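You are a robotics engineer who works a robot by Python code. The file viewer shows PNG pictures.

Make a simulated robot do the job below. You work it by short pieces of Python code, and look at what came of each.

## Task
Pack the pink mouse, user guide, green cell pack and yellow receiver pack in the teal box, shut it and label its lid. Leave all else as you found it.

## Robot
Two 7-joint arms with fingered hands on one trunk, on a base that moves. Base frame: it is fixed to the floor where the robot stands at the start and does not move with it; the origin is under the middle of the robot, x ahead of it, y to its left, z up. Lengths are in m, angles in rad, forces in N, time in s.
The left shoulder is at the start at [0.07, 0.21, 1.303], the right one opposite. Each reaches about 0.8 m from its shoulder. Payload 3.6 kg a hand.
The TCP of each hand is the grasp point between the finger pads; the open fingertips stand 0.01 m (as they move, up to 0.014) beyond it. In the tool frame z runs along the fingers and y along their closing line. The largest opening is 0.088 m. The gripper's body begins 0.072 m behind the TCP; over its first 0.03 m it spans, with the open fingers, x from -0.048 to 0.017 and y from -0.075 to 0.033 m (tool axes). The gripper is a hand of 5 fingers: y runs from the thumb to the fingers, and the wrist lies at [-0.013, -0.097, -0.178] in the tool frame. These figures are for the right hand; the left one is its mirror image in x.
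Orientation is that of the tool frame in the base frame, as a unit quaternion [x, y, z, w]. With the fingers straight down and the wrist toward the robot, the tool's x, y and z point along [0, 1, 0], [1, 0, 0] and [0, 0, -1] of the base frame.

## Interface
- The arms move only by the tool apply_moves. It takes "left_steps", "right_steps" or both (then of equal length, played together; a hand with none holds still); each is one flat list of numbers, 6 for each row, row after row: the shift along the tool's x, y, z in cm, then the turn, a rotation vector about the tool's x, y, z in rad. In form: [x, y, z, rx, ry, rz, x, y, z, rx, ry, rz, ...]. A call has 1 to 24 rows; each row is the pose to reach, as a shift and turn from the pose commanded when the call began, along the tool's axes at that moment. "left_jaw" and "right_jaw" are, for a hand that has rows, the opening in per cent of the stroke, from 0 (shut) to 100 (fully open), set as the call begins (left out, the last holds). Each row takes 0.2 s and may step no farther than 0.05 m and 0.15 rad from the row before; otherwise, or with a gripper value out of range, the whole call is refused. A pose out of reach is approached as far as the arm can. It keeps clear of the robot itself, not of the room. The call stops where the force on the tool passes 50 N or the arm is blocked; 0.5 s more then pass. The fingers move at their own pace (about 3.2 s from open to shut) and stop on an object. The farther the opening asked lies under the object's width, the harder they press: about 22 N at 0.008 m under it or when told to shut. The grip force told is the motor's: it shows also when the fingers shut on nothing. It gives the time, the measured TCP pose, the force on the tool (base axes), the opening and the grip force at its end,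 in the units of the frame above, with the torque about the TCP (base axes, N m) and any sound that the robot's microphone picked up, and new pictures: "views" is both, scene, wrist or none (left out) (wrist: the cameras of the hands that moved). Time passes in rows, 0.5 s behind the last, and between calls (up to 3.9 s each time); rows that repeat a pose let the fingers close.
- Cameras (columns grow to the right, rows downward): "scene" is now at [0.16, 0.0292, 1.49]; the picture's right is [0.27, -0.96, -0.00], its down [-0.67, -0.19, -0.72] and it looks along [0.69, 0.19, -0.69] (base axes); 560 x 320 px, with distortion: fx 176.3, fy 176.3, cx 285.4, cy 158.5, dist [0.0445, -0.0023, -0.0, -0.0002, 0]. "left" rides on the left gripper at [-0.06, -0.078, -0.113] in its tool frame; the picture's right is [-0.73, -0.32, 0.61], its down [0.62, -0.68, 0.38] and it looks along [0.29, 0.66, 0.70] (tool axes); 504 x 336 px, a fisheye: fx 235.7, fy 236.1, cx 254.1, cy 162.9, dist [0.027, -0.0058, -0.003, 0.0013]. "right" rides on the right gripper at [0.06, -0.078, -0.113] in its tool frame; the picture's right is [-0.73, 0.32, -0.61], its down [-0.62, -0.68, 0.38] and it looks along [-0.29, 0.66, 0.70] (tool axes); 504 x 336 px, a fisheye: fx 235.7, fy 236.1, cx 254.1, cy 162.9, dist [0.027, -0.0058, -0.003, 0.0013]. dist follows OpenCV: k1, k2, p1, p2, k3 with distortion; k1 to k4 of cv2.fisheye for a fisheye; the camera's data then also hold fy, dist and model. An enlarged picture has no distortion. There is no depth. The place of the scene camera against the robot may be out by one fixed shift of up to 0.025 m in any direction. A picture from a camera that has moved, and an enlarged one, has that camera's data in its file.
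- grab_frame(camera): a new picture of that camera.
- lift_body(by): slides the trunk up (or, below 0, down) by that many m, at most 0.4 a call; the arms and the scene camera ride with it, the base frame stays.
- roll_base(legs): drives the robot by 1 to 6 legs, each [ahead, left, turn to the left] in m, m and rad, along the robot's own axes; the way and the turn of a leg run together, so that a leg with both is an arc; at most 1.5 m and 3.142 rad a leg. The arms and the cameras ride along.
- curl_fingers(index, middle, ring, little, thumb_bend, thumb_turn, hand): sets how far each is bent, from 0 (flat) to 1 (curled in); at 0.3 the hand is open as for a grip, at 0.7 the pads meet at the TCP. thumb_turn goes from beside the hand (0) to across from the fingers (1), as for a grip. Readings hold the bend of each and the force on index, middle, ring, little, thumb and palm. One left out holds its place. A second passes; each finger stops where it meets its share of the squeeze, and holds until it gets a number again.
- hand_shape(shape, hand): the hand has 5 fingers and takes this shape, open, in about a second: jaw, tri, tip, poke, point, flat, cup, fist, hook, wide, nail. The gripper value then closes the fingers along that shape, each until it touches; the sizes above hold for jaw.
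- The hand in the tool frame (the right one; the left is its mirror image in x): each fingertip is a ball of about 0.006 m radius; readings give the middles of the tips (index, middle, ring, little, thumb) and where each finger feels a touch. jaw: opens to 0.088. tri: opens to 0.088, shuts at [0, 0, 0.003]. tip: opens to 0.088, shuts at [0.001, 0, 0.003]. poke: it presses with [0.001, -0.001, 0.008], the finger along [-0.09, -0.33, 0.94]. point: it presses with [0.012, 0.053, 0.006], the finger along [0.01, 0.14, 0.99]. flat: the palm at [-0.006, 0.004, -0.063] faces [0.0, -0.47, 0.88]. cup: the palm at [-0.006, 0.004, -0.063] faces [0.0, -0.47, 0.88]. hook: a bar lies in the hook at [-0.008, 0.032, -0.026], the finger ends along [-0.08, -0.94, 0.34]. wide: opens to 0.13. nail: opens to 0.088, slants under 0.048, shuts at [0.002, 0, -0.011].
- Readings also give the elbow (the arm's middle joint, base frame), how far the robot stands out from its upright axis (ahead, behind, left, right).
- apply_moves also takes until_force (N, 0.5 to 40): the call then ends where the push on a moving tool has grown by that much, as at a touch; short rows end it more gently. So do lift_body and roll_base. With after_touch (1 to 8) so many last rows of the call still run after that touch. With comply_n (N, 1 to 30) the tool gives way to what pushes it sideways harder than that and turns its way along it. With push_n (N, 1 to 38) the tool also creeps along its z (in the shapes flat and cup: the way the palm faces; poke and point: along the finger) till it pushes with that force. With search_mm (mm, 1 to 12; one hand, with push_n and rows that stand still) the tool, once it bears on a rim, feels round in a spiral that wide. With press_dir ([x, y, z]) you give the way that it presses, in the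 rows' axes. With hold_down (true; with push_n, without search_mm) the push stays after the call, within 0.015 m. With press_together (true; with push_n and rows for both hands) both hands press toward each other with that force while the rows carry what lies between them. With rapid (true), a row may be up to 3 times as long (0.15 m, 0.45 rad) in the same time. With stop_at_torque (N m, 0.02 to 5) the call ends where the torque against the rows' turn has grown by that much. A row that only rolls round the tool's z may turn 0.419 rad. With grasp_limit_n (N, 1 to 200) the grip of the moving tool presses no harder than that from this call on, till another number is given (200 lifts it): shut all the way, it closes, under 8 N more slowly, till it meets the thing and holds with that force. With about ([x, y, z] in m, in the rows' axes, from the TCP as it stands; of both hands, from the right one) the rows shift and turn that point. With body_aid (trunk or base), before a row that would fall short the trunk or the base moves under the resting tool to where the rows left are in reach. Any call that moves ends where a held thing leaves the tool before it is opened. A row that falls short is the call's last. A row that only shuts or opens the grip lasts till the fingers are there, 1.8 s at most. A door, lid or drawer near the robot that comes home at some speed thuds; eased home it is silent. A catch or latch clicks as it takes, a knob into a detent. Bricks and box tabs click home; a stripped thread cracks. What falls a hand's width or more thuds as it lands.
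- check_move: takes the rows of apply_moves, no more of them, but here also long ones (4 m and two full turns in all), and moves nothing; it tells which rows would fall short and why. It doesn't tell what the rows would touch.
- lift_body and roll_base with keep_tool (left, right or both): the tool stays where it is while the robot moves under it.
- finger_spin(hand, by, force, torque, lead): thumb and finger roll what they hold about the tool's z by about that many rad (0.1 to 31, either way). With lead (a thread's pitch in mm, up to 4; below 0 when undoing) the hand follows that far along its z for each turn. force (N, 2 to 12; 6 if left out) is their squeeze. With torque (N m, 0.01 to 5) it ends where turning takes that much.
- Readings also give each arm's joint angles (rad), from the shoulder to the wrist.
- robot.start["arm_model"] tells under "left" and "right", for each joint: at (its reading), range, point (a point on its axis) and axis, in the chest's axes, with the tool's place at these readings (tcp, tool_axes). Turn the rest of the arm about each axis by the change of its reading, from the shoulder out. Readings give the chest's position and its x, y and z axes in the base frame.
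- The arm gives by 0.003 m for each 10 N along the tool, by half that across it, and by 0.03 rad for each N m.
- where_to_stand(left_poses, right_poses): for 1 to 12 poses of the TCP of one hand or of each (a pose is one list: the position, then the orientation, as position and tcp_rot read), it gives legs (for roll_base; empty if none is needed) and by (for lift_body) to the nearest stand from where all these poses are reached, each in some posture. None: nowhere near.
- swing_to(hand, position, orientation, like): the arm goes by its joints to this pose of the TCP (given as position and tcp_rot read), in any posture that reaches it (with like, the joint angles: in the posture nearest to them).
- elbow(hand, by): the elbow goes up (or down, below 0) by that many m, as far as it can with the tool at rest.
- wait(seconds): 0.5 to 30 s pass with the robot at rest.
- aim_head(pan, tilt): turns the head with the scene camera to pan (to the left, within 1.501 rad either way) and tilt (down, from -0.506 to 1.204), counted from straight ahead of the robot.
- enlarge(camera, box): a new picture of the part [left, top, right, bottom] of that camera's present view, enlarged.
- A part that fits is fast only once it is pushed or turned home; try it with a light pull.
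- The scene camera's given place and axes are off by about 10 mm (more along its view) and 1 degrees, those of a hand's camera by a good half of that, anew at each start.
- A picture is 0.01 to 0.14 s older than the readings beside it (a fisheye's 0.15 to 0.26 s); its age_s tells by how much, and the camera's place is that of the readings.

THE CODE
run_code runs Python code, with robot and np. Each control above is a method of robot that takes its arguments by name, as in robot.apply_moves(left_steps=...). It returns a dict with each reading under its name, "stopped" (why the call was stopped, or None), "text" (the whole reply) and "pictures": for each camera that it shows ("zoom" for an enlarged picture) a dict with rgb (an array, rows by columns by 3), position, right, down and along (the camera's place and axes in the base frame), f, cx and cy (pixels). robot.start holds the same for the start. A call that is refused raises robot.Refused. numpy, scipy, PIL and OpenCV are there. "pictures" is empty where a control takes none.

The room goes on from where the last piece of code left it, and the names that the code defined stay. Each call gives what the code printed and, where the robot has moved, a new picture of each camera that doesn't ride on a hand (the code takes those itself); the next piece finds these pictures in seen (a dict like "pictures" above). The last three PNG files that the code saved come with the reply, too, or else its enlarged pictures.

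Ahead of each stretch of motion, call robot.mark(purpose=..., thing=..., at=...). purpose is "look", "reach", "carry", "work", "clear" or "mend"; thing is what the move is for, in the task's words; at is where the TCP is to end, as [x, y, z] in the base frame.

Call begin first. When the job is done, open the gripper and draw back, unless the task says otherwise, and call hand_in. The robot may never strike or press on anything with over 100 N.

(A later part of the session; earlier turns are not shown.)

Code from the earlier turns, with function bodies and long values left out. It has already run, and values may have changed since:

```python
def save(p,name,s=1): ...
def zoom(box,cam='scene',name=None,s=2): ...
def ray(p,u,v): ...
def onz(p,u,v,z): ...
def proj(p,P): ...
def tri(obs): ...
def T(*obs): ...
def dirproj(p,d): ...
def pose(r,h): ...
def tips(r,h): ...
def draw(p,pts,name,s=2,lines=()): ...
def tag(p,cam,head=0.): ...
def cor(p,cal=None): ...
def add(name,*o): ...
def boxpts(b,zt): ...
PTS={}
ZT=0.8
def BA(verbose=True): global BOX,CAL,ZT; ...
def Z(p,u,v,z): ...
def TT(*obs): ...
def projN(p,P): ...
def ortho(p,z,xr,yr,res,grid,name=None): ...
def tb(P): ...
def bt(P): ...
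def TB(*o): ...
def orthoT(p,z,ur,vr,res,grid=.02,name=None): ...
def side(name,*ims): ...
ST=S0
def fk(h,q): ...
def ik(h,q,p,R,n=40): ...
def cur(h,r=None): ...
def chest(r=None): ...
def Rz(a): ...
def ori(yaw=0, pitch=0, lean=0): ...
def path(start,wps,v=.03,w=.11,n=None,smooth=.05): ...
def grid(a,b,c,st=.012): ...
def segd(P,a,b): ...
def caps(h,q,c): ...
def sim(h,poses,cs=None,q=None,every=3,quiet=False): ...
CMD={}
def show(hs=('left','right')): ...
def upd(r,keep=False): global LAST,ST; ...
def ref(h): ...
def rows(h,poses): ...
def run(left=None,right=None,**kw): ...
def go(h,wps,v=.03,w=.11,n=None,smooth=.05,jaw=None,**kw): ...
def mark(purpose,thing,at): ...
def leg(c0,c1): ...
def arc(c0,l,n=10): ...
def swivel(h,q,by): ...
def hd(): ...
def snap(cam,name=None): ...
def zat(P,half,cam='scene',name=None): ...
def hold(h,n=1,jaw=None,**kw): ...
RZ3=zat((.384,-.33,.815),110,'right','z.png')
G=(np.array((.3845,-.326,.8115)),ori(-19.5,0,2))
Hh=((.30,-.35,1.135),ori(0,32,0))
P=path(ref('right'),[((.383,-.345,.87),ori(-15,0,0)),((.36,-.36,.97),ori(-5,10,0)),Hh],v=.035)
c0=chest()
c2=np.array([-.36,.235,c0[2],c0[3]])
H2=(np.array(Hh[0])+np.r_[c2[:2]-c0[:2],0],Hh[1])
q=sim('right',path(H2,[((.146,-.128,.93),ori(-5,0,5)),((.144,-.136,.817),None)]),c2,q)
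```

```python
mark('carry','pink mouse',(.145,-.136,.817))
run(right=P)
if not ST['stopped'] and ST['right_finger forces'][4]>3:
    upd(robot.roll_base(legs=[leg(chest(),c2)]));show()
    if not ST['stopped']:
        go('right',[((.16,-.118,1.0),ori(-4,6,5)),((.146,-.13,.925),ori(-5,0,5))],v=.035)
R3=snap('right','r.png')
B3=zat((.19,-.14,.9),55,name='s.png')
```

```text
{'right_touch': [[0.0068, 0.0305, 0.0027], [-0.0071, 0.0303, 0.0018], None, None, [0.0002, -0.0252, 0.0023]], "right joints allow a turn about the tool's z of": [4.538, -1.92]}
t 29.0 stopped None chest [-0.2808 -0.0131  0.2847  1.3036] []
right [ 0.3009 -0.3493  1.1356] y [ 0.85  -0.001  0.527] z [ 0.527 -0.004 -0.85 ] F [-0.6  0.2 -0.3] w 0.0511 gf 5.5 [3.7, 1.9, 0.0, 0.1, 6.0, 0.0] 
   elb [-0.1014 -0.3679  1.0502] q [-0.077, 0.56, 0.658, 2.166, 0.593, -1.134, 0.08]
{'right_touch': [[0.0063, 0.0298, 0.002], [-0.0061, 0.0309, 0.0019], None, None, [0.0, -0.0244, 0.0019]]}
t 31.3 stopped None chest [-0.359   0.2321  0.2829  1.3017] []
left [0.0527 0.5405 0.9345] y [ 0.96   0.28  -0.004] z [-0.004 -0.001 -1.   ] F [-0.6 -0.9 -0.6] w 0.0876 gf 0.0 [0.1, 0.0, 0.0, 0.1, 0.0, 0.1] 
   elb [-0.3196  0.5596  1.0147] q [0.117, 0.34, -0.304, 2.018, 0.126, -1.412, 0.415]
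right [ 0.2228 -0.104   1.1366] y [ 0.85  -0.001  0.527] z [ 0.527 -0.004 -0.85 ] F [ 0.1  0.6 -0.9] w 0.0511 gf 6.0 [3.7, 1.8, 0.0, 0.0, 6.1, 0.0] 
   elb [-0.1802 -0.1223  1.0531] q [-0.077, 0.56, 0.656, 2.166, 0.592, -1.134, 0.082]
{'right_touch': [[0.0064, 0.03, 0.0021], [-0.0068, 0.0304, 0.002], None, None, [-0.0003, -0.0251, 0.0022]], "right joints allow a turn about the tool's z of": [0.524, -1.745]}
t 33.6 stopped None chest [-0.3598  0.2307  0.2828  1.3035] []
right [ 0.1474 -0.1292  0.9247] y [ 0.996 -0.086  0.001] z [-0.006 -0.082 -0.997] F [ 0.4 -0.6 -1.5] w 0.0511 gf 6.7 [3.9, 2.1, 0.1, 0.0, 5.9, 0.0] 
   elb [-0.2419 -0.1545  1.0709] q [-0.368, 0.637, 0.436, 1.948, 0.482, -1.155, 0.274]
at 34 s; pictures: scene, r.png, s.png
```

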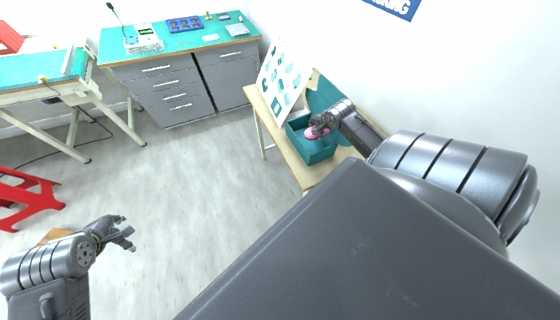

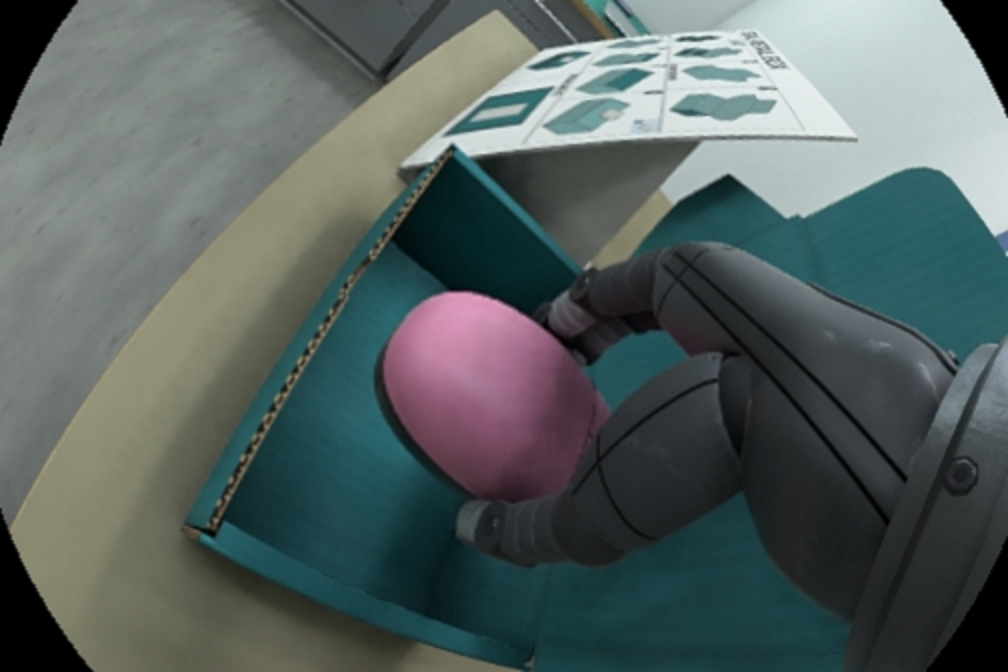

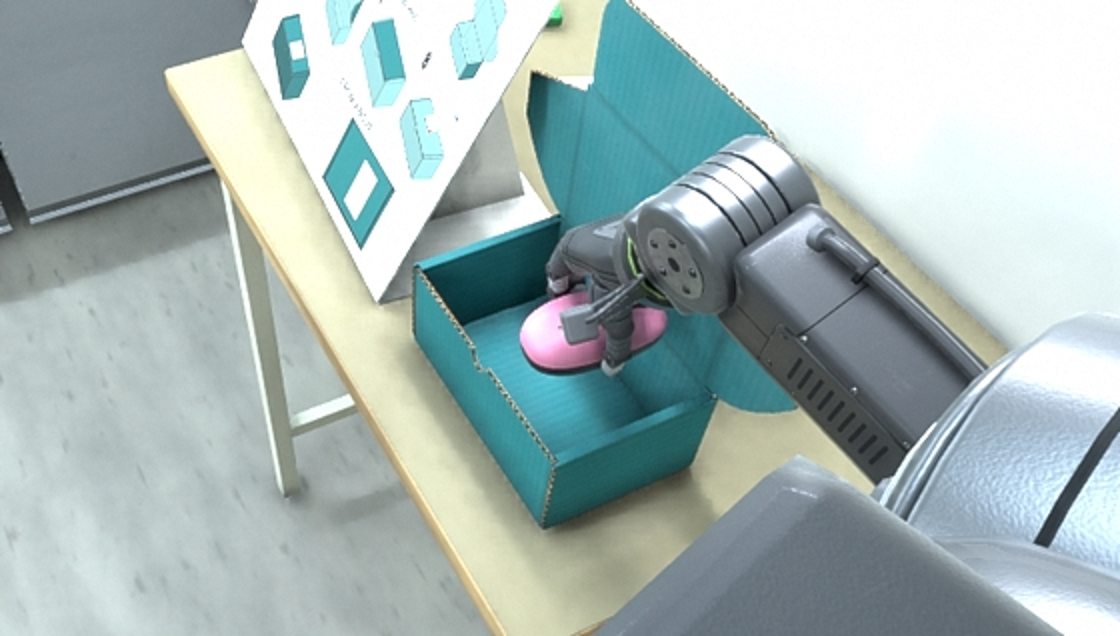

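```python
e=[]
for n,u,v in [('b_nft',181,531),('b_fft',452,143)]:
    print(n,tb(Z(R3,u,v,PTS[n][2])),tb(PTS[n]));e.append(np.linalg.norm(Z(R3,u,v,PTS[n][2])-PTS[n]))
if max(e)<.006:
    go('right',[((.145,-.133,.88),ori(-5,0,4)),((.145,-.134,.832),None)],v=.025)
    go('right',[((.145,-.134,.813),None)],n=3,until_force=2.5)
    snap('right','r.png');B3=zat((.19,-.14,.9),45,name='s.png')
```

```text
b_nft [ 0.0798 -0.0612  0.8837] [ 0.0837 -0.0677  0.8837]
b_fft [ 0.2969 -0.0665  0.8837] [ 0.3001 -0.0681  0.8837]
at 34 s; pictures: none, as the robot has not moved
```

```python
print('card',tb(Z(R3,398,171,ZT)),tb(PTS['t_card']),'table fl',tb(Z(R3,497,10,ZT)),'edge',tb(Z(R3,100,382,ZT)),tb(Z(R3,8,530,ZT)))
side('o.png',orthoT(R3,.8837,(.05,.34),(-.24,-.03),.0004),orthoT(B3,.8837,(.05,.34),(-.24,-.03),.0004))
print(TB((R3,181,531),(B3,551,467)),TB((R3,452,143),(B3,413,264)))
for n,u,v in [('b_nfb',544,529),('b_nbb',693,467),('t_card',380,303),('b_nft',551,467),('b_fft',413,264),('b_nbt',718,398)]:
    print(n,tb(Z(B3,u,v,PTS[n][2])),tb(PTS[n]))
```

```text
card [ 0.3463 -0.057   0.8006] [ 0.3504 -0.0566  0.8007] table fl [ 0.7418 -0.0033  0.8006] edge [ 0.114  -0.0019  0.8006] [ 0.0349 -0.0005  0.8006]
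(array([ 0.0785, -0.0617,  0.8985]), array([0.002, 0.002])) (array([ 0.2971, -0.0685,  0.8866]), array([0.0033, 0.0033]))
b_nfb [ 0.0848 -0.0745  0.8006] [ 0.0837 -0.0677  0.8006]
b_nbb [ 0.082  -0.2081  0.8006] [ 0.0835 -0.2023  0.8006]
t_card [ 0.35   -0.064   0.8007] [ 0.3504 -0.0566  0.8007]
b_nft [ 0.0856 -0.0702  0.8837] [ 0.0837 -0.0677  0.8837]
b_fft [ 0.3032 -0.073   0.8837] [ 0.3001 -0.0681  0.8837]
b_nbt [ 0.0844 -0.2087  0.8837] [ 0.0835 -0.2023  0.8837]
at 34 s; pictures: o.png
```

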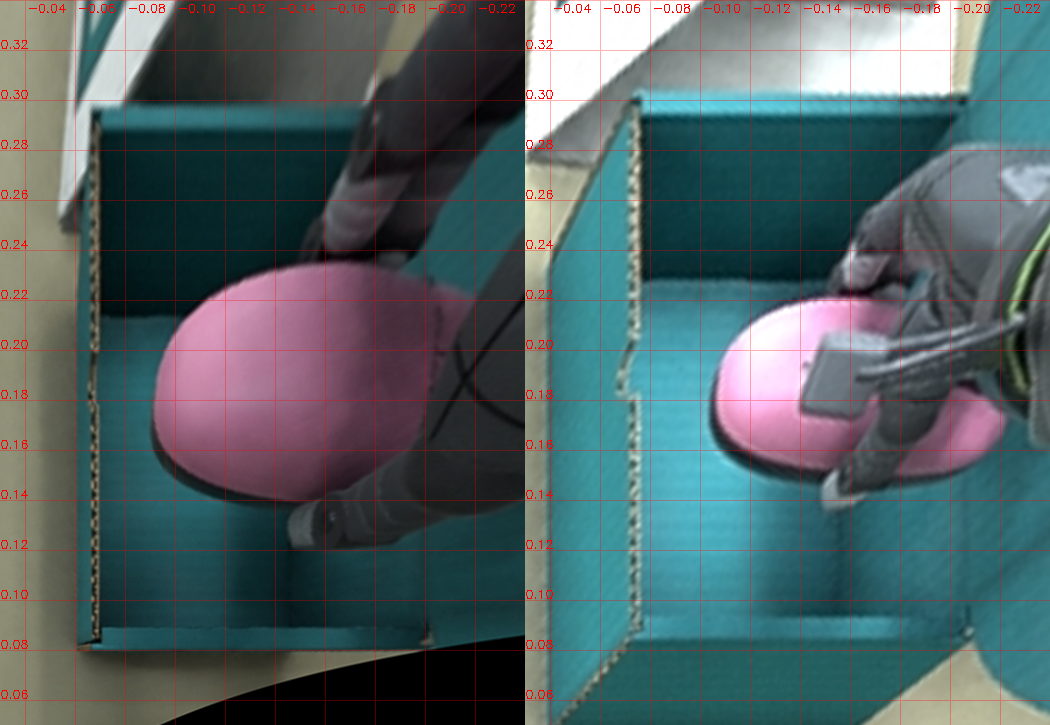

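```python
mark('carry','pink mouse',(.142,-.133,.816))
go('right',[((.143,-.132,.88),ori(-5,0,4)),((.142,-.133,.83),None)],v=.025)
go('right',[((.142,-.133,.813),None)],n=3,until_force=2.5)
snap('right','r.png');B3=zat((.19,-.14,.9),45,name='s.png')
```

```text
{'right_touch': [[0.0064, 0.0295, 0.0021], [-0.0064, 0.0298, 0.0018], None, None, [-0.0003, -0.0248, 0.0022]], "right joints allow a turn about the tool's z of": [3.316, -1.92]}
t 35.3 stopped None chest [-0.3596  0.2307  0.2828  1.3034] []
right [ 0.1424 -0.1339  0.8298] y [ 0.996 -0.086  0.001] z [-0.006 -0.07  -0.998] F [-0.4 -0.  -0.7] w 0.0511 gf 5.6 [3.9, 2.0, 0.1, 0.0, 6.0, 0.1] 
   elb [-0.2464 -0.1273  1.0463] q [-0.339, 0.543, 0.328, 1.689, 0.41, -0.881, 0.208]
{'right_touch': [[0.0069, 0.0297, 0.0021], [-0.0069, 0.0303, 0.0023], None, None, [-0.0001, -0.0246, 0.0015]], "right joints allow a turn about the tool's z of": [3.142, -1.92], 'stopped in row 3 (right hand)': "the force on the tool changed by as much as was asked; the commanded pose now lies on the row's line, as far along as the tool got"}
t 36.9 stopped stopped in row 3 (right hand): the force on the tool changed by as much as was asked; the commanded pose now lies on the row's line, as far along as the tool got chest [-0.3599  0.2307  0.2827  1.3034] []
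right [ 0.1441 -0.1335  0.8137] y [ 0.996 -0.086  0.001] z [-0.006 -0.07  -0.998] F [-0.4  0.3  0.8] w 0.0511 gf 5.9 [3.7, 2.0, 0.0, 0.0, 5.9, 0.0] 
   elb [-0.2441 -0.1268  1.0483] q [-0.318, 0.531, 0.307, 1.63, 0.401, -0.836, 0.195]
at 37 s; pictures: scene, r.png, s.png
```

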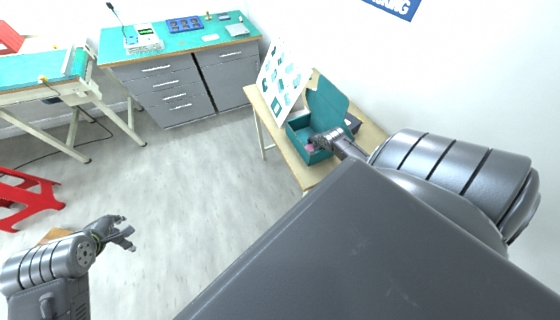

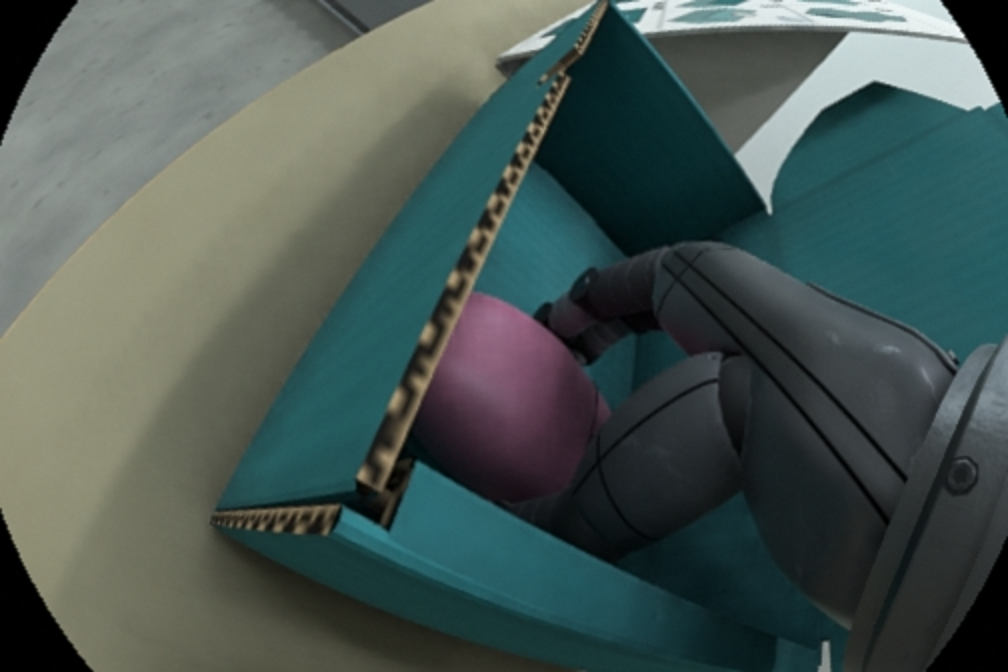

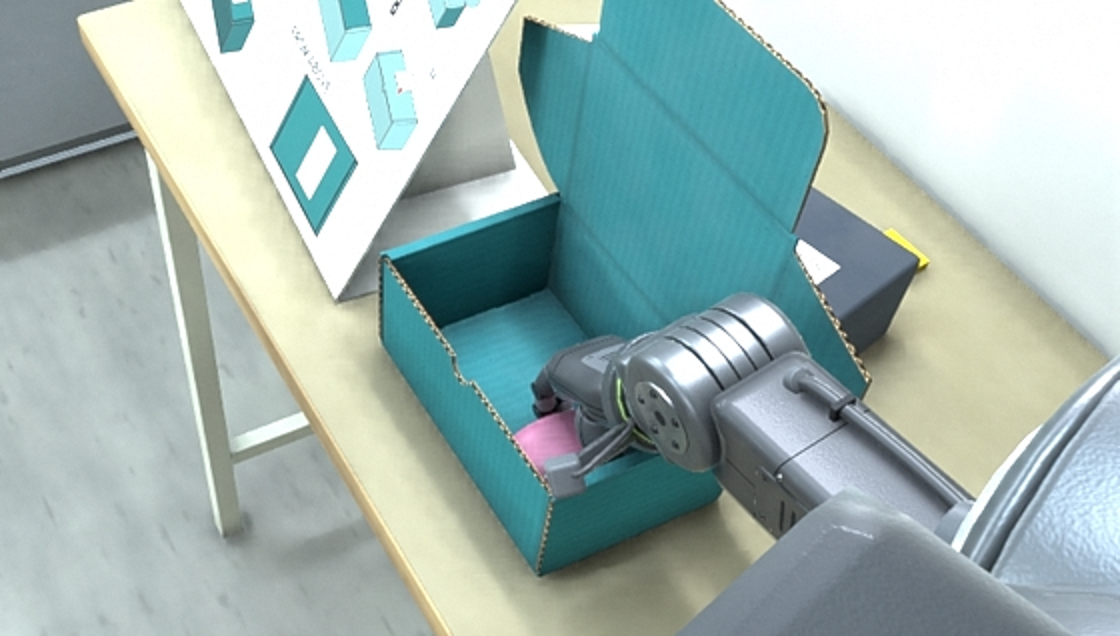

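```python
H3=((.239,-.112,1.135),ori(-12,32,0))
mark('clear','pink mouse',H3[0])
hold('right',1,jaw=76)
go('right',[((.147,-.13,.93),ori(-5,0,4)),((.17,-.118,1.01),ori(-5,8,4)),H3],v=.035)
B4=zat((.19,-.14,.87),45,name='s.png')
f=snap('scene');c=chest()
for z in(1.3,1.35,1.4):print('chest corner',(tb(onz(cor(f),351,157,z))-[c[0],c[1],0])@Rz(c[2]))
def ride(p,c0,c1):
    M=Rz(c1[2]-c0[2]);return M@(np.array(p[0])-[c0[0],c0[1],c0[3]])+[c1[0],c1[1],c1[3]],M@p[1]
for cG in([-.29,-.13,np.radians(27),1.3],):
    cG=np.array(cG);cs=arc(c,leg(c,cG))
    q=sim('right',[ride(H3,c,x) for x in cs],cs)
    H4=ride(H3,c,cG);H5=((.485,-.375,1.07),ori(-22,5,0))
    q=sim('right',path(H4,[H5]),cG,q)
    cG2=cG-[0,0,0,.17]
    q=sim('right',path(ride(H5,cG,cG2),[((.502,-.369,.806),ori(-23.5,0,2))]),cG2,q)
```

```text
{'left_mean force': [0.09, 0.21, -0.1], 'right_mean force': [0.07, 0.14, 0.05], "right joints allow a turn about the tool's z of": [3.142, -1.92]}
t 38.6 stopped None chest [-0.3597  0.2308  0.2828  1.3034] []
right [ 0.1441 -0.1334  0.8136] y [ 0.996 -0.086  0.001] z [-0.006 -0.07  -0.998] F [ 0.6 -0.7 -0.3] w 0.0673 gf 0.1 [0.0, 0.0, 0.0, 0.0, 0.0, 0.0] 
   elb [-0.2418 -0.1218  1.0496] q [-0.318, 0.531, 0.305, 1.63, 0.401, -0.836, 0.195]
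{"right joints allow a turn about the tool's z of": [4.189, -4.189]}
t 41.7 stopped None chest [-0.3594  0.2309  0.2828  1.3034] []
right [ 0.2351 -0.1129  1.1343] y [ 0.829 -0.183  0.528] z [ 0.517 -0.108 -0.849] F [ 0.1 -0.   0.5] w 0.0673 gf 0.1 [0.0, 0.0, 0.1, 0.0, 0.0, 0.0] 
   elb [-0.1748 -0.1426  1.0707] q [-0.094, 0.665, 0.513, 2.173, 0.293, -1.155, 0.456]
chest corner [ 0.144  -0.1978  1.3   ]
chest corner [ 0.1339 -0.1579  1.35  ]
chest corner [ 0.1239 -0.118   1.4   ]
0 [ 0.249 -0.137  1.135] err0.000 q [-0.08  0.67  0.49  2.15  0.29 -1.14  0.45] elb [-0.16 -0.18  1.07] {}
3 [ 0.283 -0.212  1.135] err0.000 q [-0.08  0.67  0.49  2.15  0.29 -1.14  0.45] elb [-0.13 -0.27  1.07] {}
6 [ 0.32  -0.284  1.135] err0.000 q [-0.08  0.67  0.49  2.15  0.29 -1.14  0.45] elb [-0.08 -0.37  1.07] {}
9 [ 0.362 -0.355  1.135] err0.000 q [-0.08  0.67  0.49  2.15  0.29 -1.14  0.45] elb [-0.04 -0.46  1.07] {'wall': (0.005, 'upper')}
0 [ 0.37  -0.356  1.127] err0.000 q [-0.04  0.68  0.46  2.11  0.28 -1.17  0.47] elb [-0.03 -0.46  1.07] {'wall': (0.007, 'upper')}
3 [ 0.424 -0.365  1.101] err0.000 q [ 0.26  0.74  0.26  1.79  0.24 -1.33  0.54] elb [ 0.04 -0.44  1.09] {'wall': (0.03, 'upper')}
6 [ 0.477 -0.374  1.074] err0.000 q [ 0.61  0.72  0.07  1.35  0.18 -1.39  0.55] elb [ 0.1  -0.4   1.13] {}
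7 [ 0.485 -0.375  1.07 ] err0.000 q [ 0.67  0.71  0.04  1.26  0.17 -1.39  0.55] elb [ 0.11 -0.39  1.14] {}
0 [ 0.487 -0.374  0.889] err0.000 q [ 0.67  0.7   0.03  1.22  0.16 -1.37  0.55] elb [ 0.11 -0.39  0.97] {'card': (0.057, 'cam'), 'disp': (0.039, 'upper')}
3 [ 0.5   -0.37   0.817] err0.000 q [ 0.74  0.63 -0.03  0.93  0.11 -1.2   0.56] elb [ 0.12 -0.36  0.97] {'card': (0.047, 'cam'), 'disp': (0.036, 'upper')}
4 [ 0.502 -0.369  0.806] err0.000 q [ 0.76  0.62 -0.04  0.87  0.11 -1.17  0.56] elb [ 0.12 -0.36  0.97] {'card': (0.047, 'cam'), 'disp': (0.038, 'upper')}
at 42 s; pictures: scene, s.png
```

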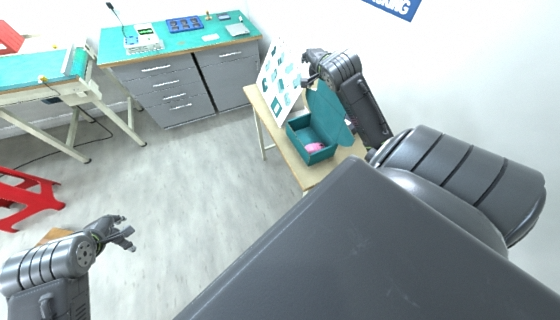

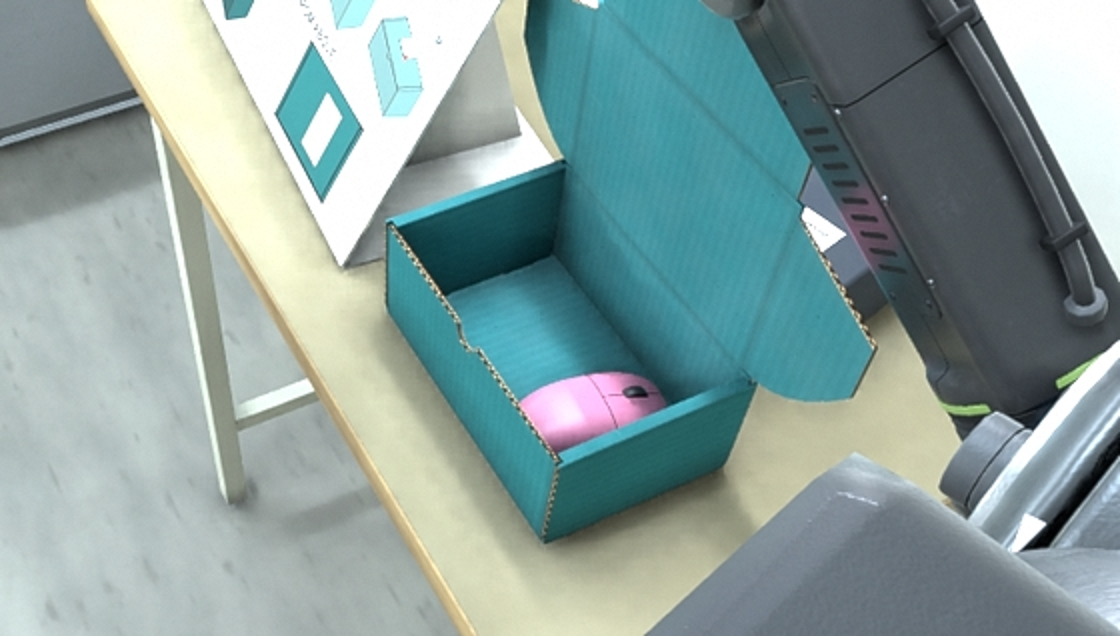

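```python
for cG,dz,by in(([-.282,-.085,np.radians(21),1.303],.15,0),([-.285,-.105,np.radians(23),1.303],.14,-.03)):
    print(cG,dz,by)
    cG=np.array(cG);cs=arc(c,leg(c,cG))
    q=sim('right',[ride(H3,c,x) for x in cs],cs,swivel('right',ST['right_joint angles'],by),every=9)
    H4=ride(H3,c,cG);H5=((.48,-.372,.885+dz),ori(-22,3,0))
    q=sim('right',path(H4,[H5]),cG,q)
    cG2=cG-[0,0,0,dz]
    q=sim('right',path(ride(H5,cG,cG2),[((.502,-.369,.806),ori(-23.5,0,2))]),cG2,q)
```

```text
[-0.282, -0.085, np.float64(0.3665191429188092), 1.303] 0.15 0
0 [ 0.248 -0.139  1.135] err0.000 q [-0.08  0.67  0.49  2.15  0.29 -1.14  0.45] elb [-0.16 -0.17  1.07] {}
9 [ 0.343 -0.377  1.135] err0.000 q [-0.08  0.67  0.49  2.15  0.29 -1.14  0.45] elb [-0.06 -0.44  1.07] {'wall': (0.025, 'upper')}
0 [ 0.352 -0.376  1.128] err0.000 q [-0.04  0.68  0.45  2.1   0.28 -1.17  0.47] elb [-0.05 -0.44  1.07] {'wall': (0.027, 'upper')}
3 [ 0.412 -0.374  1.085] err0.000 q [ 0.28  0.72  0.21  1.75  0.24 -1.28  0.52] elb [ 0.01 -0.42  1.09] {'wall': (0.05, 'upper')}
6 [ 0.471 -0.372  1.042] err0.000 q [ 0.65  0.65  0.    1.24  0.2  -1.3   0.5 ] elb [ 0.08 -0.37  1.13] {}
7 [ 0.48  -0.372  1.035] err0.000 q [ 0.72  0.64 -0.02  1.13  0.19 -1.28  0.49] elb [ 0.09 -0.36  1.14] {}
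0 [ 0.483 -0.372  0.875] err0.000 q [ 0.73  0.63 -0.03  1.09  0.18 -1.26  0.49] elb [ 0.1  -0.36  0.99] {'card': (0.054, 'cam')}
3 [ 0.499 -0.369  0.816] err0.000 q [ 0.84  0.56 -0.09  0.74  0.12 -1.06  0.49] elb [ 0.11 -0.33  1.  ] {'lid': (0.058, 'upper'), 'card': (0.047, 'cam')}
4 [ 0.502 -0.369  0.806] err0.000 q [ 0.88  0.55 -0.1   0.65  0.1  -1.01  0.49] elb [ 0.12 -0.32  1.01] {'lid': (0.053, 'upper'), 'card': (0.047, 'cam')}
[-0.285, -0.105, np.float64(0.4014257279586958), 1.303] 0.14 -0.03
0 [ 0.249 -0.139  1.135] err0.000 q [ 0.04  0.49  0.55  2.15  0.27 -1.2   0.23] elb [-0.15 -0.13  1.04] {}
9 [ 0.35  -0.375  1.135] err0.000 q [ 0.04  0.49  0.55  2.15  0.27 -1.2   0.23] elb [-0.05 -0.4   1.04] {}
0 [ 0.359 -0.375  1.127] err0.000 q [ 0.08  0.5   0.52  2.1   0.24 -1.22  0.24] elb [-0.04 -0.4   1.04] {}
3 [ 0.415 -0.373  1.08 ] err0.000 q [ 0.32  0.52  0.35  1.76  0.12 -1.32  0.32] elb [ 0.02 -0.38  1.06] {}
6 [ 0.471 -0.372  1.032] err0.000 q [ 0.63  0.52  0.21  1.26  0.03 -1.31  0.38] elb [ 0.08 -0.35  1.11] {}
7 [ 0.48  -0.372  1.025] err0.000 q [ 0.69  0.51  0.19  1.15  0.01 -1.29  0.39] elb [ 0.1  -0.34  1.12] {}
0 [ 0.483 -0.372  0.875] err0.000 q [ 0.7   0.51  0.18  1.11  0.   -1.27  0.39] elb [ 0.1  -0.34  0.98] {'card': (0.054, 'cam'), 'disp': (0.051, 'upper')}
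3 [ 0.499 -0.369  0.816] err0.000 q [ 0.81  0.48  0.13  0.76 -0.06 -1.06  0.43] elb [ 0.11 -0.32  1.  ] {'lid': (0.054, 'upper'), 'card': (0.047, 'cam')}
4 [ 0.502 -0.369  0.806] err0.000 q [ 0.84  0.48  0.12  0.68 -0.07 -1.01  0.44] elb [ 0.12 -0.32  1.  ] {'lid': (0.051, 'upper'), 'card': (0.047, 'cam')}
at 42 s; pictures: none, as the robot has not moved
```

```python
mark('reach','user guide',(.502,-.369,.806))
upd(robot.elbow(hand='right',by=-.03));show(['right'])
cG=np.array([-.285,-.105,np.radians(23),1.303]);c=chest()
eb=ride((tb(ST['right_elbow']),np.eye(3)),c,cG)[0];print(eb)
if eb[1]>-.42:
    upd(robot.roll_base(legs=[leg(c,cG)]));show(['right'])
    if not ST['stopped']:
        go('right',[((.48,-.372,1.025),ori(-22,3,0))])
        upd(robot.hand_shape(shape='wide',hand='right'),keep=True)
        c=chest();sim('right',[ride(cur('right'),c,c-[0,0,0,.14])],c-[0,0,0,.14])
        print(ST['right_fingertips'],ST['right_grip_width'],ST['right_bend'])
```

```text
t 42.5 stopped None chest [-0.3584  0.2328  0.2827  1.3037] []
right [ 0.2353 -0.1125  1.134 ] y [ 0.829 -0.183  0.528] z [ 0.517 -0.108 -0.849] F [ 0.  -0.4  0. ] w 0.0673 gf 0.1 [0.0, 0.0, 0.0, 0.0, 0.0, 0.1] 
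   elb [-0.1663 -0.1057  1.0454] q [-0.003, 0.532, 0.55, 2.173, 0.281, -1.197, 0.29]
[-0.0542 -0.4184  1.0447]
t 45.4 stopped None chest [-0.2842 -0.1071  0.3996  1.3027] []
right [ 0.3454 -0.3783  1.1333] y [ 0.845 -0.084  0.528] z [ 0.526 -0.047 -0.849] F [-0.1 -0.4  0. ] w 0.0673 gf 0.1 [0.1, 0.0, 0.0, 0.0, 0.1, 0.0] 
   elb [-0.0531 -0.4178  1.0452] q [-0.003, 0.532, 0.55, 2.173, 0.281, -1.197, 0.29]
{"right joints allow a turn about the tool's z of": [1.047, -1.222]}
t 47.5 stopped None chest [-0.283  -0.105   0.3996  1.3035] []
right [ 0.4795 -0.3715  1.0268] y [ 0.926 -0.374  0.055] z [ 0.051 -0.021 -0.998] F [-0.9  0.1 -0.4] w 0.0673 gf 0.1 [0.0, 0.1, 0.1, 0.1, 0.0, 0.1] 
   elb [ 0.0901 -0.3512  1.1168] q [0.672, 0.539, 0.157, 1.185, 0.045, -1.311, 0.417]
0 [ 0.48  -0.371  0.886] err0.000 q [ 0.67  0.54  0.15  1.17  0.04 -1.3   0.42] elb [ 0.09 -0.35  0.98] {'card': (0.055, 'cam'), 'disp': (0.052, 'upper')}
[[0.0057, 0.0687, -0.0115], [-0.0093, 0.0696, -0.0096], [-0.0225, 0.0653, -0.0099], [-0.0391, 0.058, -0.024], [-0.0006, -0.0698, -0.0107]] 0.1282 [0.14, 0.16, 0.18, 0.14, 0.0, 1.0]
at 48 s; pictures: scene
```

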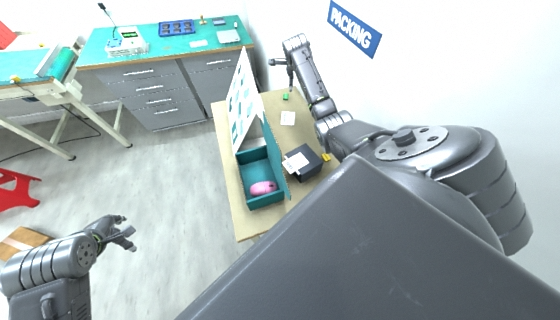

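```python
upd(robot.lift_body(by=-.14));show(['right'])
R4=snap('right')
go('right',[((.5015,-.369,.835),ori(-23.5,0,5))],v=.018,jaw=87)
R5=zat((.5,-.369,.805),115,'right','z.png')
print(ST['right_fingertips'],tb(tips(ST,'right')))
side('o.png',*[orthoT(p,.805,(.41,.59),(-.46,-.28),.0003) for p in (R4,R5)])
```

```text
t 50.7 stopped None chest [-0.2844 -0.1057  0.3997  1.1616] []
right [ 0.4803 -0.3704  0.8876] y [ 0.925 -0.377  0.057] z [ 0.053 -0.02  -0.998] F [ 0.  -0.1 -1. ] w 0.1301 gf 0.0 [0.1, 0.0, 0.0, 0.0, 0.0, 0.1] 
   elb [ 0.0917 -0.3475  0.9749] q [0.672, 0.543, 0.15, 1.187, 0.049, -1.311, 0.424]
{"right joints allow a turn about the tool's z of": [0.524, -0.873]}
t 52.2 stopped None chest [-0.2842 -0.1057  0.3996  1.1617] []
right [ 0.5011 -0.3724  0.8349] y [ 0.92  -0.392 -0.001] z [-0.036 -0.08  -0.996] F [0.5 0.1 1.1] w 0.1125 gf 0.1 [0.0, 0.0, 0.0, 0.0, 0.0, 0.0] 
   elb [ 0.1189 -0.3258  1.0026] q [0.827, 0.51, 0.056, 0.808, -0.049, -1.148, 0.442]
[[0.0052, 0.0617, -0.0056], [-0.0086, 0.0631, -0.004], [-0.0226, 0.0634, -0.0069], [-0.0376, 0.0596, -0.0247], [-0.0002, -0.0625, -0.0061]] [[ 0.5601 -0.3914  0.8399]
 [ 0.556  -0.4047  0.8396]
 [ 0.5509 -0.4174  0.8437]
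 [ 0.5422 -0.4283  0.8627]
 [ 0.4437 -0.3477  0.8411]]
at 52 s; pictures: scene, z.png, o.png
```

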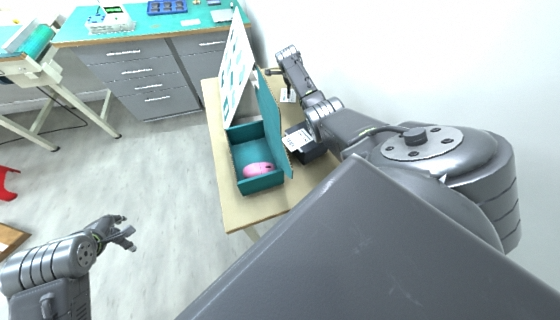

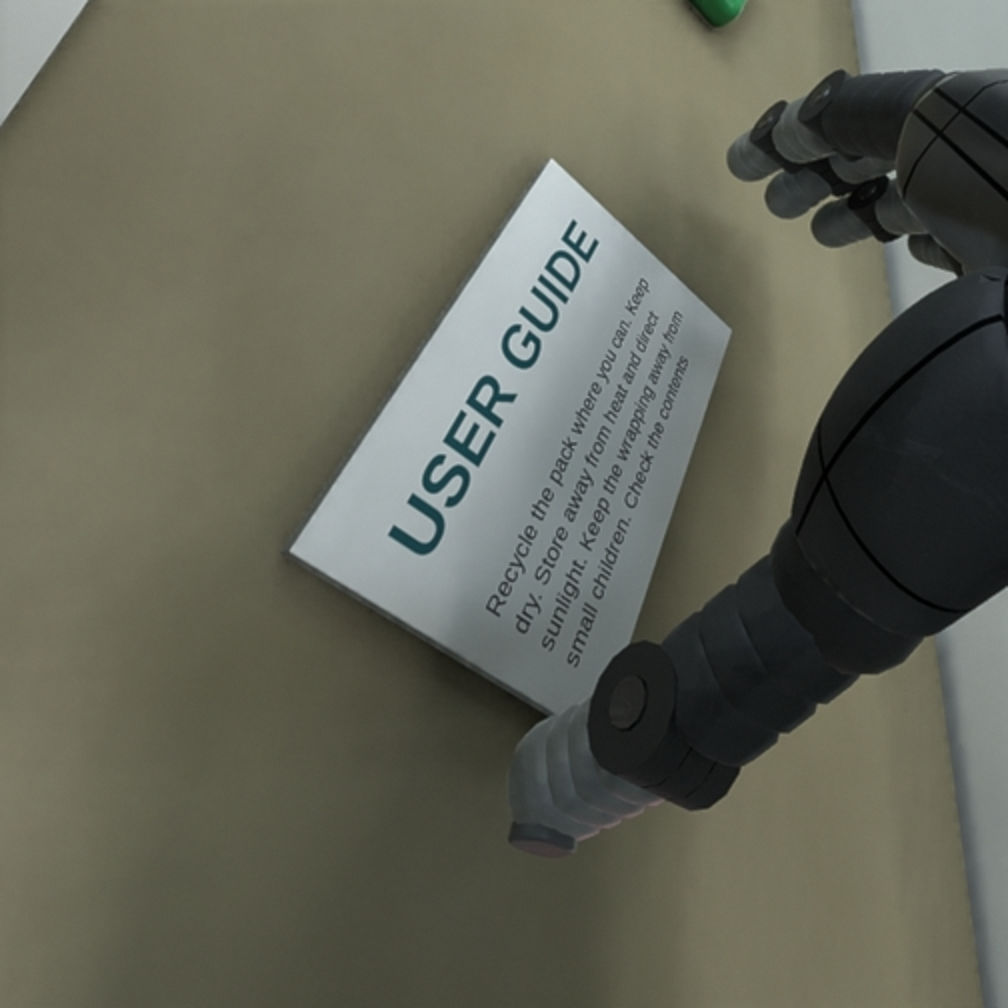

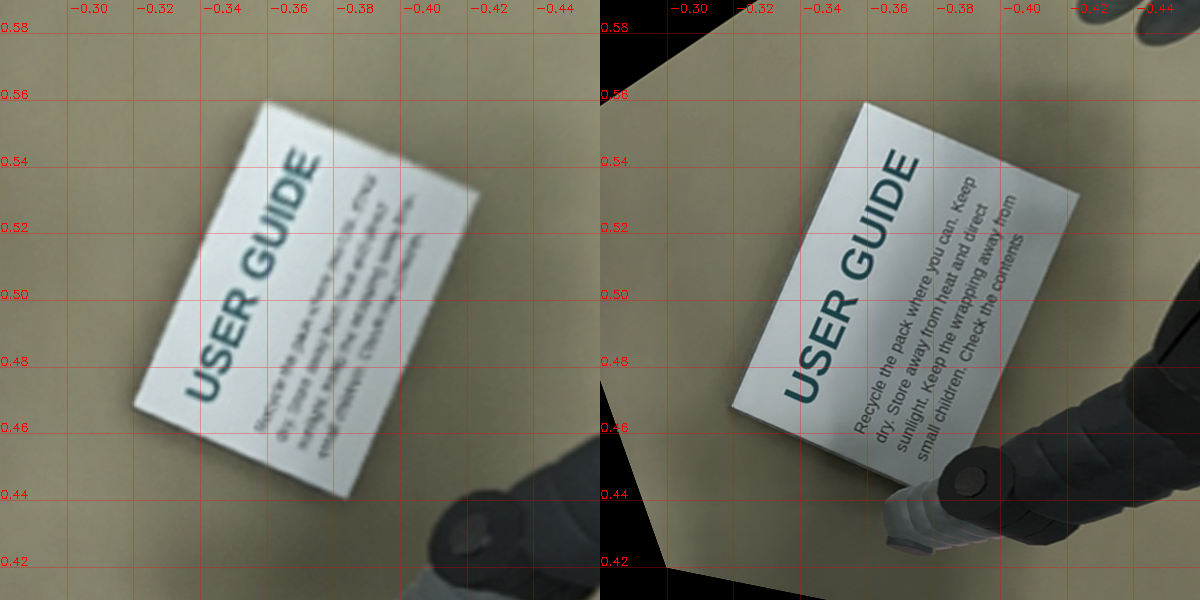

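```python
CMD.clear()
mark('reach','user guide',(.5,-.371,.803))
Rg=ori(-23.3,0,5)
go('right',[((.5003,-.371,.797),Rg)],n=5,until_force=2.5)
print(tb(tips(ST,'right')))
snap('right','r.png');
```

```text
{"right joints allow a turn about the tool's z of": [0.349, -0.698], 'stopped in row 5 (right hand)': "the force on the tool changed by as much as was asked; the commanded pose now lies on the row's line, as far along as the tool got"}
t 54.5 stopped stopped in row 5 (right hand): the force on the tool changed by as much as was asked; the commanded pose now lies on the row's line, as far along as the tool got chest [-0.2841 -0.1056  0.3997  1.1616] []
right [ 0.5005 -0.3704  0.8013] y [ 0.916 -0.401 -0.002] z [-0.039 -0.083 -0.996] F [-0.4 -0.1 -0.3] w 0.1131 gf 0.1 [0.1, 0.1, 0.1, 0.0, 0.0, 0.1] 
   elb [ 0.1167 -0.3229  1.0017] q [0.829, 0.49, 0.044, 0.698, -0.075, -1.045, 0.48]
[[ 0.5593 -0.3899  0.8063]
 [ 0.5556 -0.4032  0.8071]
 [ 0.5498 -0.4159  0.8101]
 [ 0.5411 -0.4265  0.8292]
 [ 0.4434 -0.345   0.8075]]
at 54 s; pictures: scene, r.png
```

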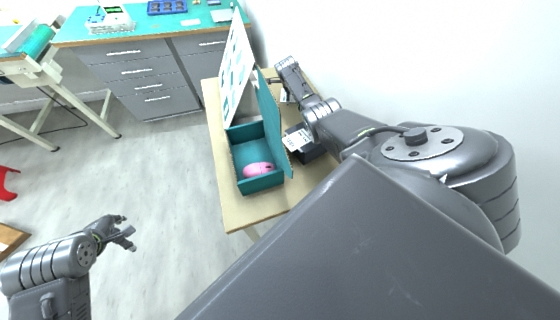

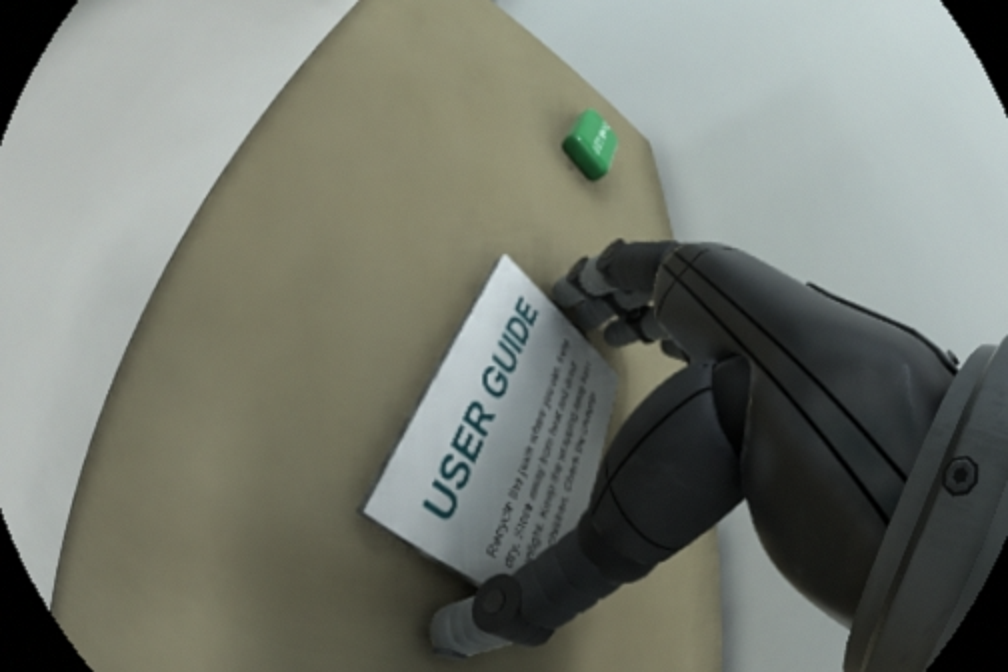

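```python
hold('right',5,jaw=70,grasp_limit_n=6,push_n=3)
print(tb(tips(ST,'right')))
snap('right','r.png');
```

```text
{'left_mean force': [0.05, -0.06, 0.03], 'right_mean force': [0.4, -0.25, 4.65], 'right_touch': [[0.0051, 0.0505, 0.0003], [-0.0068, 0.0587, 0.0059], [-0.0233, 0.0511, 0.0032], None, [0.0, -0.0505, -0.0002]], "right joints allow a turn about the tool's z of": [0.349, -0.698]}
t 56.2 stopped None chest [-0.2847 -0.1056  0.3996  1.1636] []
right [ 0.5005 -0.369   0.8049] y [ 0.916 -0.402  0.005] z [-0.032 -0.085 -0.996] F [0.7 0.2 3.9] w 0.0974 gf 6.2 [3.3, 3.8, 1.0, 0.0, 5.4, 0.0] 
   elb [ 0.1167 -0.3229  1.0017] q [0.829, 0.49, 0.044, 0.709, -0.077, -1.052, 0.48]
[[ 0.5528 -0.3864  0.8064]
 [ 0.5475 -0.4005  0.8055]
 [ 0.5399 -0.411   0.8083]
 [ 0.53   -0.419   0.8248]
 [ 0.4513 -0.3474  0.8055]]
at 56 s; pictures: scene, r.png
```

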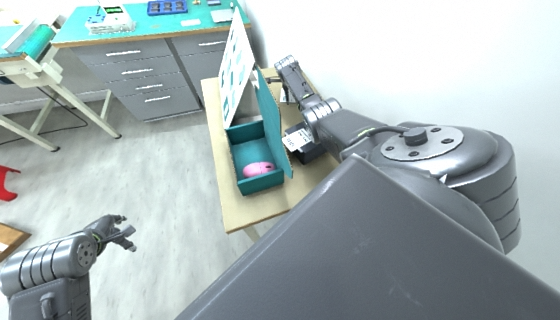

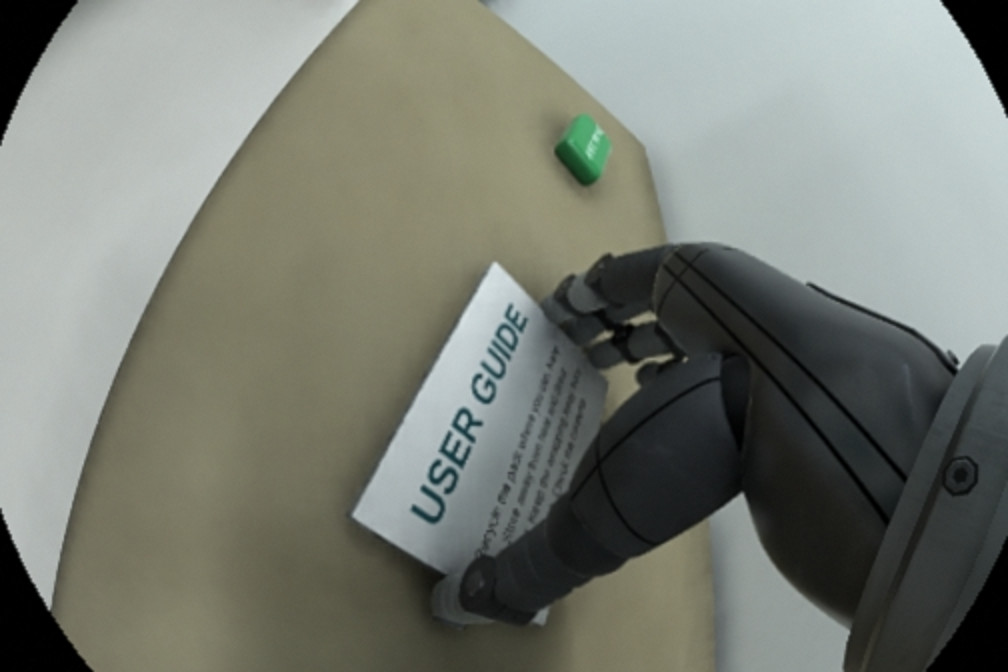

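```python
R6=zat((.672,-.42,.81),45,'right')
mark('carry','user guide',(.217,-.12,.81))
p,R=cur('right')
run(right=[(p+[0,0,dz],R) for dz in(.003,.009,.017,.028)]+path((p+[0,0,.028],R),[((.48,-.372,.885),ori(-22,3,2))],v=.025))
snap('right','r.png');
side('o.png',*[orthoT(p,.815,(.62,.73),(-.47,-.37),.0002,.01) for p in (R4,R6)])
```

```text
{"right joints allow a turn about the tool's z of": [0.524, -0.873], 'stopped in row 5 (right hand)': 'the held thing left the tool; the commanded pose is now the measured one'}
t 57.5 stopped stopped in row 5 (right hand): the held thing left the tool; the commanded pose is now the measured one chest [-0.2837 -0.1057  0.3997  1.1616] []
right [ 0.4967 -0.3698  0.8364] y [ 0.916 -0.401  0.005] z [-0.028 -0.077 -0.997] F [ 0.   0.  -0.5] w 0.0885 gf 0.1 [0.0, 0.1, 0.0, 0.1, 0.1, 0.0] 
   elb [ 0.1148 -0.3281  0.9968] q [0.803, 0.504, 0.063, 0.853, -0.054, -1.168, 0.457]
at 58 s; pictures: scene, r.png, o.png
```

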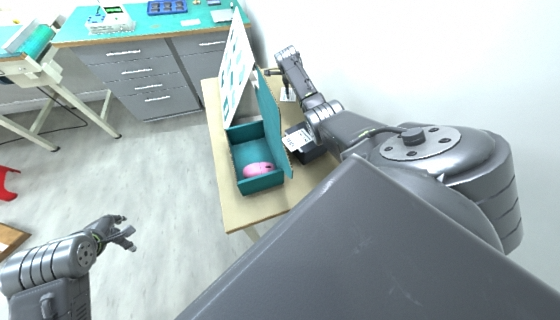

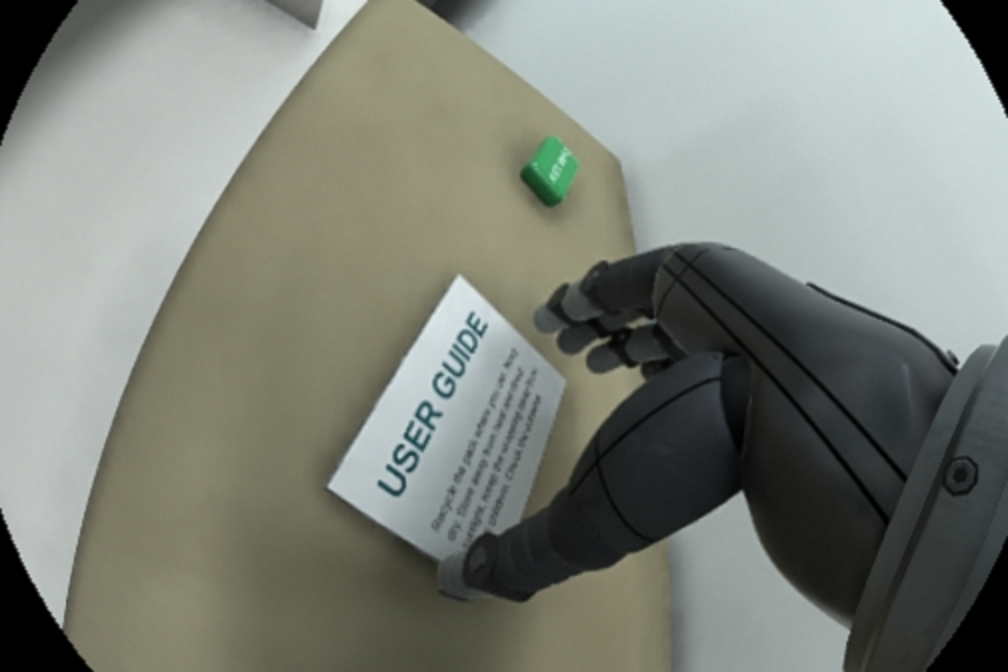

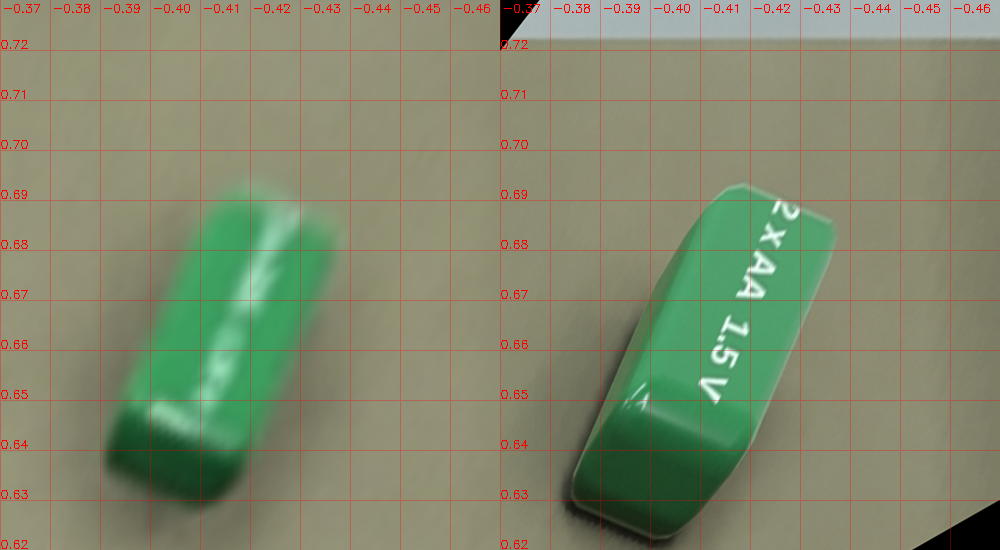

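```python
R7=snap('right')
cs=[tb(Z(R7,u,v,.805)) for u,v in((328,485),(458,275),(566,381))];print(cs)
gc=(cs[0]+cs[2])/2;gy=np.degrees(np.arctan2(*(cs[1]-cs[0])[1::-1]));print(gc,gy)
mark('mend','user guide',(gc[0],gc[1],.805))
Rg=ori(gy,0,6)
go('right',[((gc[0],gc[1],.828),Rg),((gc[0],gc[1],.805),Rg)],n=6,jaw=86,grasp_limit_n=5)
print(tb(tips(ST,'right')))
upd(robot.curl_fingers(hand='right',index=.32,middle=.32,thumb_bend=.32,ring=.1,little=.1),keep=True);show(['right'])
print(tb(tips(ST,'right')),ST['right_fingertips'],ST['right_bend'])
R5=zat((.5,-.369,.805),115,'right','z.png')
```

```text
[array([ 0.476 , -0.3232,  0.805 ]), array([ 0.5686, -0.3639,  0.805 ]), array([ 0.5398, -0.4295,  0.805 ])]
[ 0.5079 -0.3763  0.805 ] -23.754529338590796
{"right joints allow a turn about the tool's z of": [0.175, -0.524]}
t 60.1 stopped None chest [-0.2835 -0.1057  0.3997  1.1616] []
right [ 0.5078 -0.3752  0.8054] y [ 0.916 -0.401  0.002] z [-0.039 -0.094 -0.995] F [-0.2 -0.1  0.3] w 0.1113 gf 0.1 [0.0, 0.0, 0.0, 0.0, 0.1, 0.0] 
   elb [ 0.1281 -0.3181  1.0177] q [0.892, 0.496, 0.03, 0.6, -0.093, -1.004, 0.471]
[[ 0.5652 -0.3946  0.8103]
 [ 0.5598 -0.4075  0.809 ]
 [ 0.5553 -0.4207  0.8151]
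 [ 0.5485 -0.4295  0.8348]
 [ 0.4512 -0.3497  0.8109]]
{'left_mean force': [-0.13, -0.07, -0.02], 'right_mean force': [-0.46, 0.34, 0.53], 'right_touch': [[0.0058, 0.0549, -0.0009], [-0.0082, 0.056, 0.003], None, None, [-0.0075, -0.0463, 0.003]]}
t 61.5 stopped None chest [-0.2839 -0.1053  0.3997  1.1616] []
right [ 0.5076 -0.374   0.8057] y [ 0.916 -0.402  0.002] z [-0.039 -0.094 -0.995] F [-0.   0.4  1.9] w 0.095 gf 2.7 [0.7, 1.3, 0.0, 0.0, 3.2, 0.1] 
   elb [ 0.1261 -0.3192  1.0166] q [0.895, 0.494, 0.028, 0.595, -0.094, -1.002, 0.473]
[[ 0.5652 -0.3927  0.8072]
 [ 0.5588 -0.4072  0.8078]
 [ 0.5602 -0.4234  0.8174]
 [ 0.5465 -0.4333  0.8349]
 [ 0.4585 -0.3612  0.8059]] [[0.0059, 0.0603, -0.002], [-0.01, 0.0603, -0.001], [-0.0251, 0.0681, -0.0091], [-0.0414, 0.0595, -0.025], [-0.008, -0.05, 0.0005]] [0.21, 0.24, 0.15, 0.1, 0.33, 1.0]
at 62 s; pictures: scene, z.png
```

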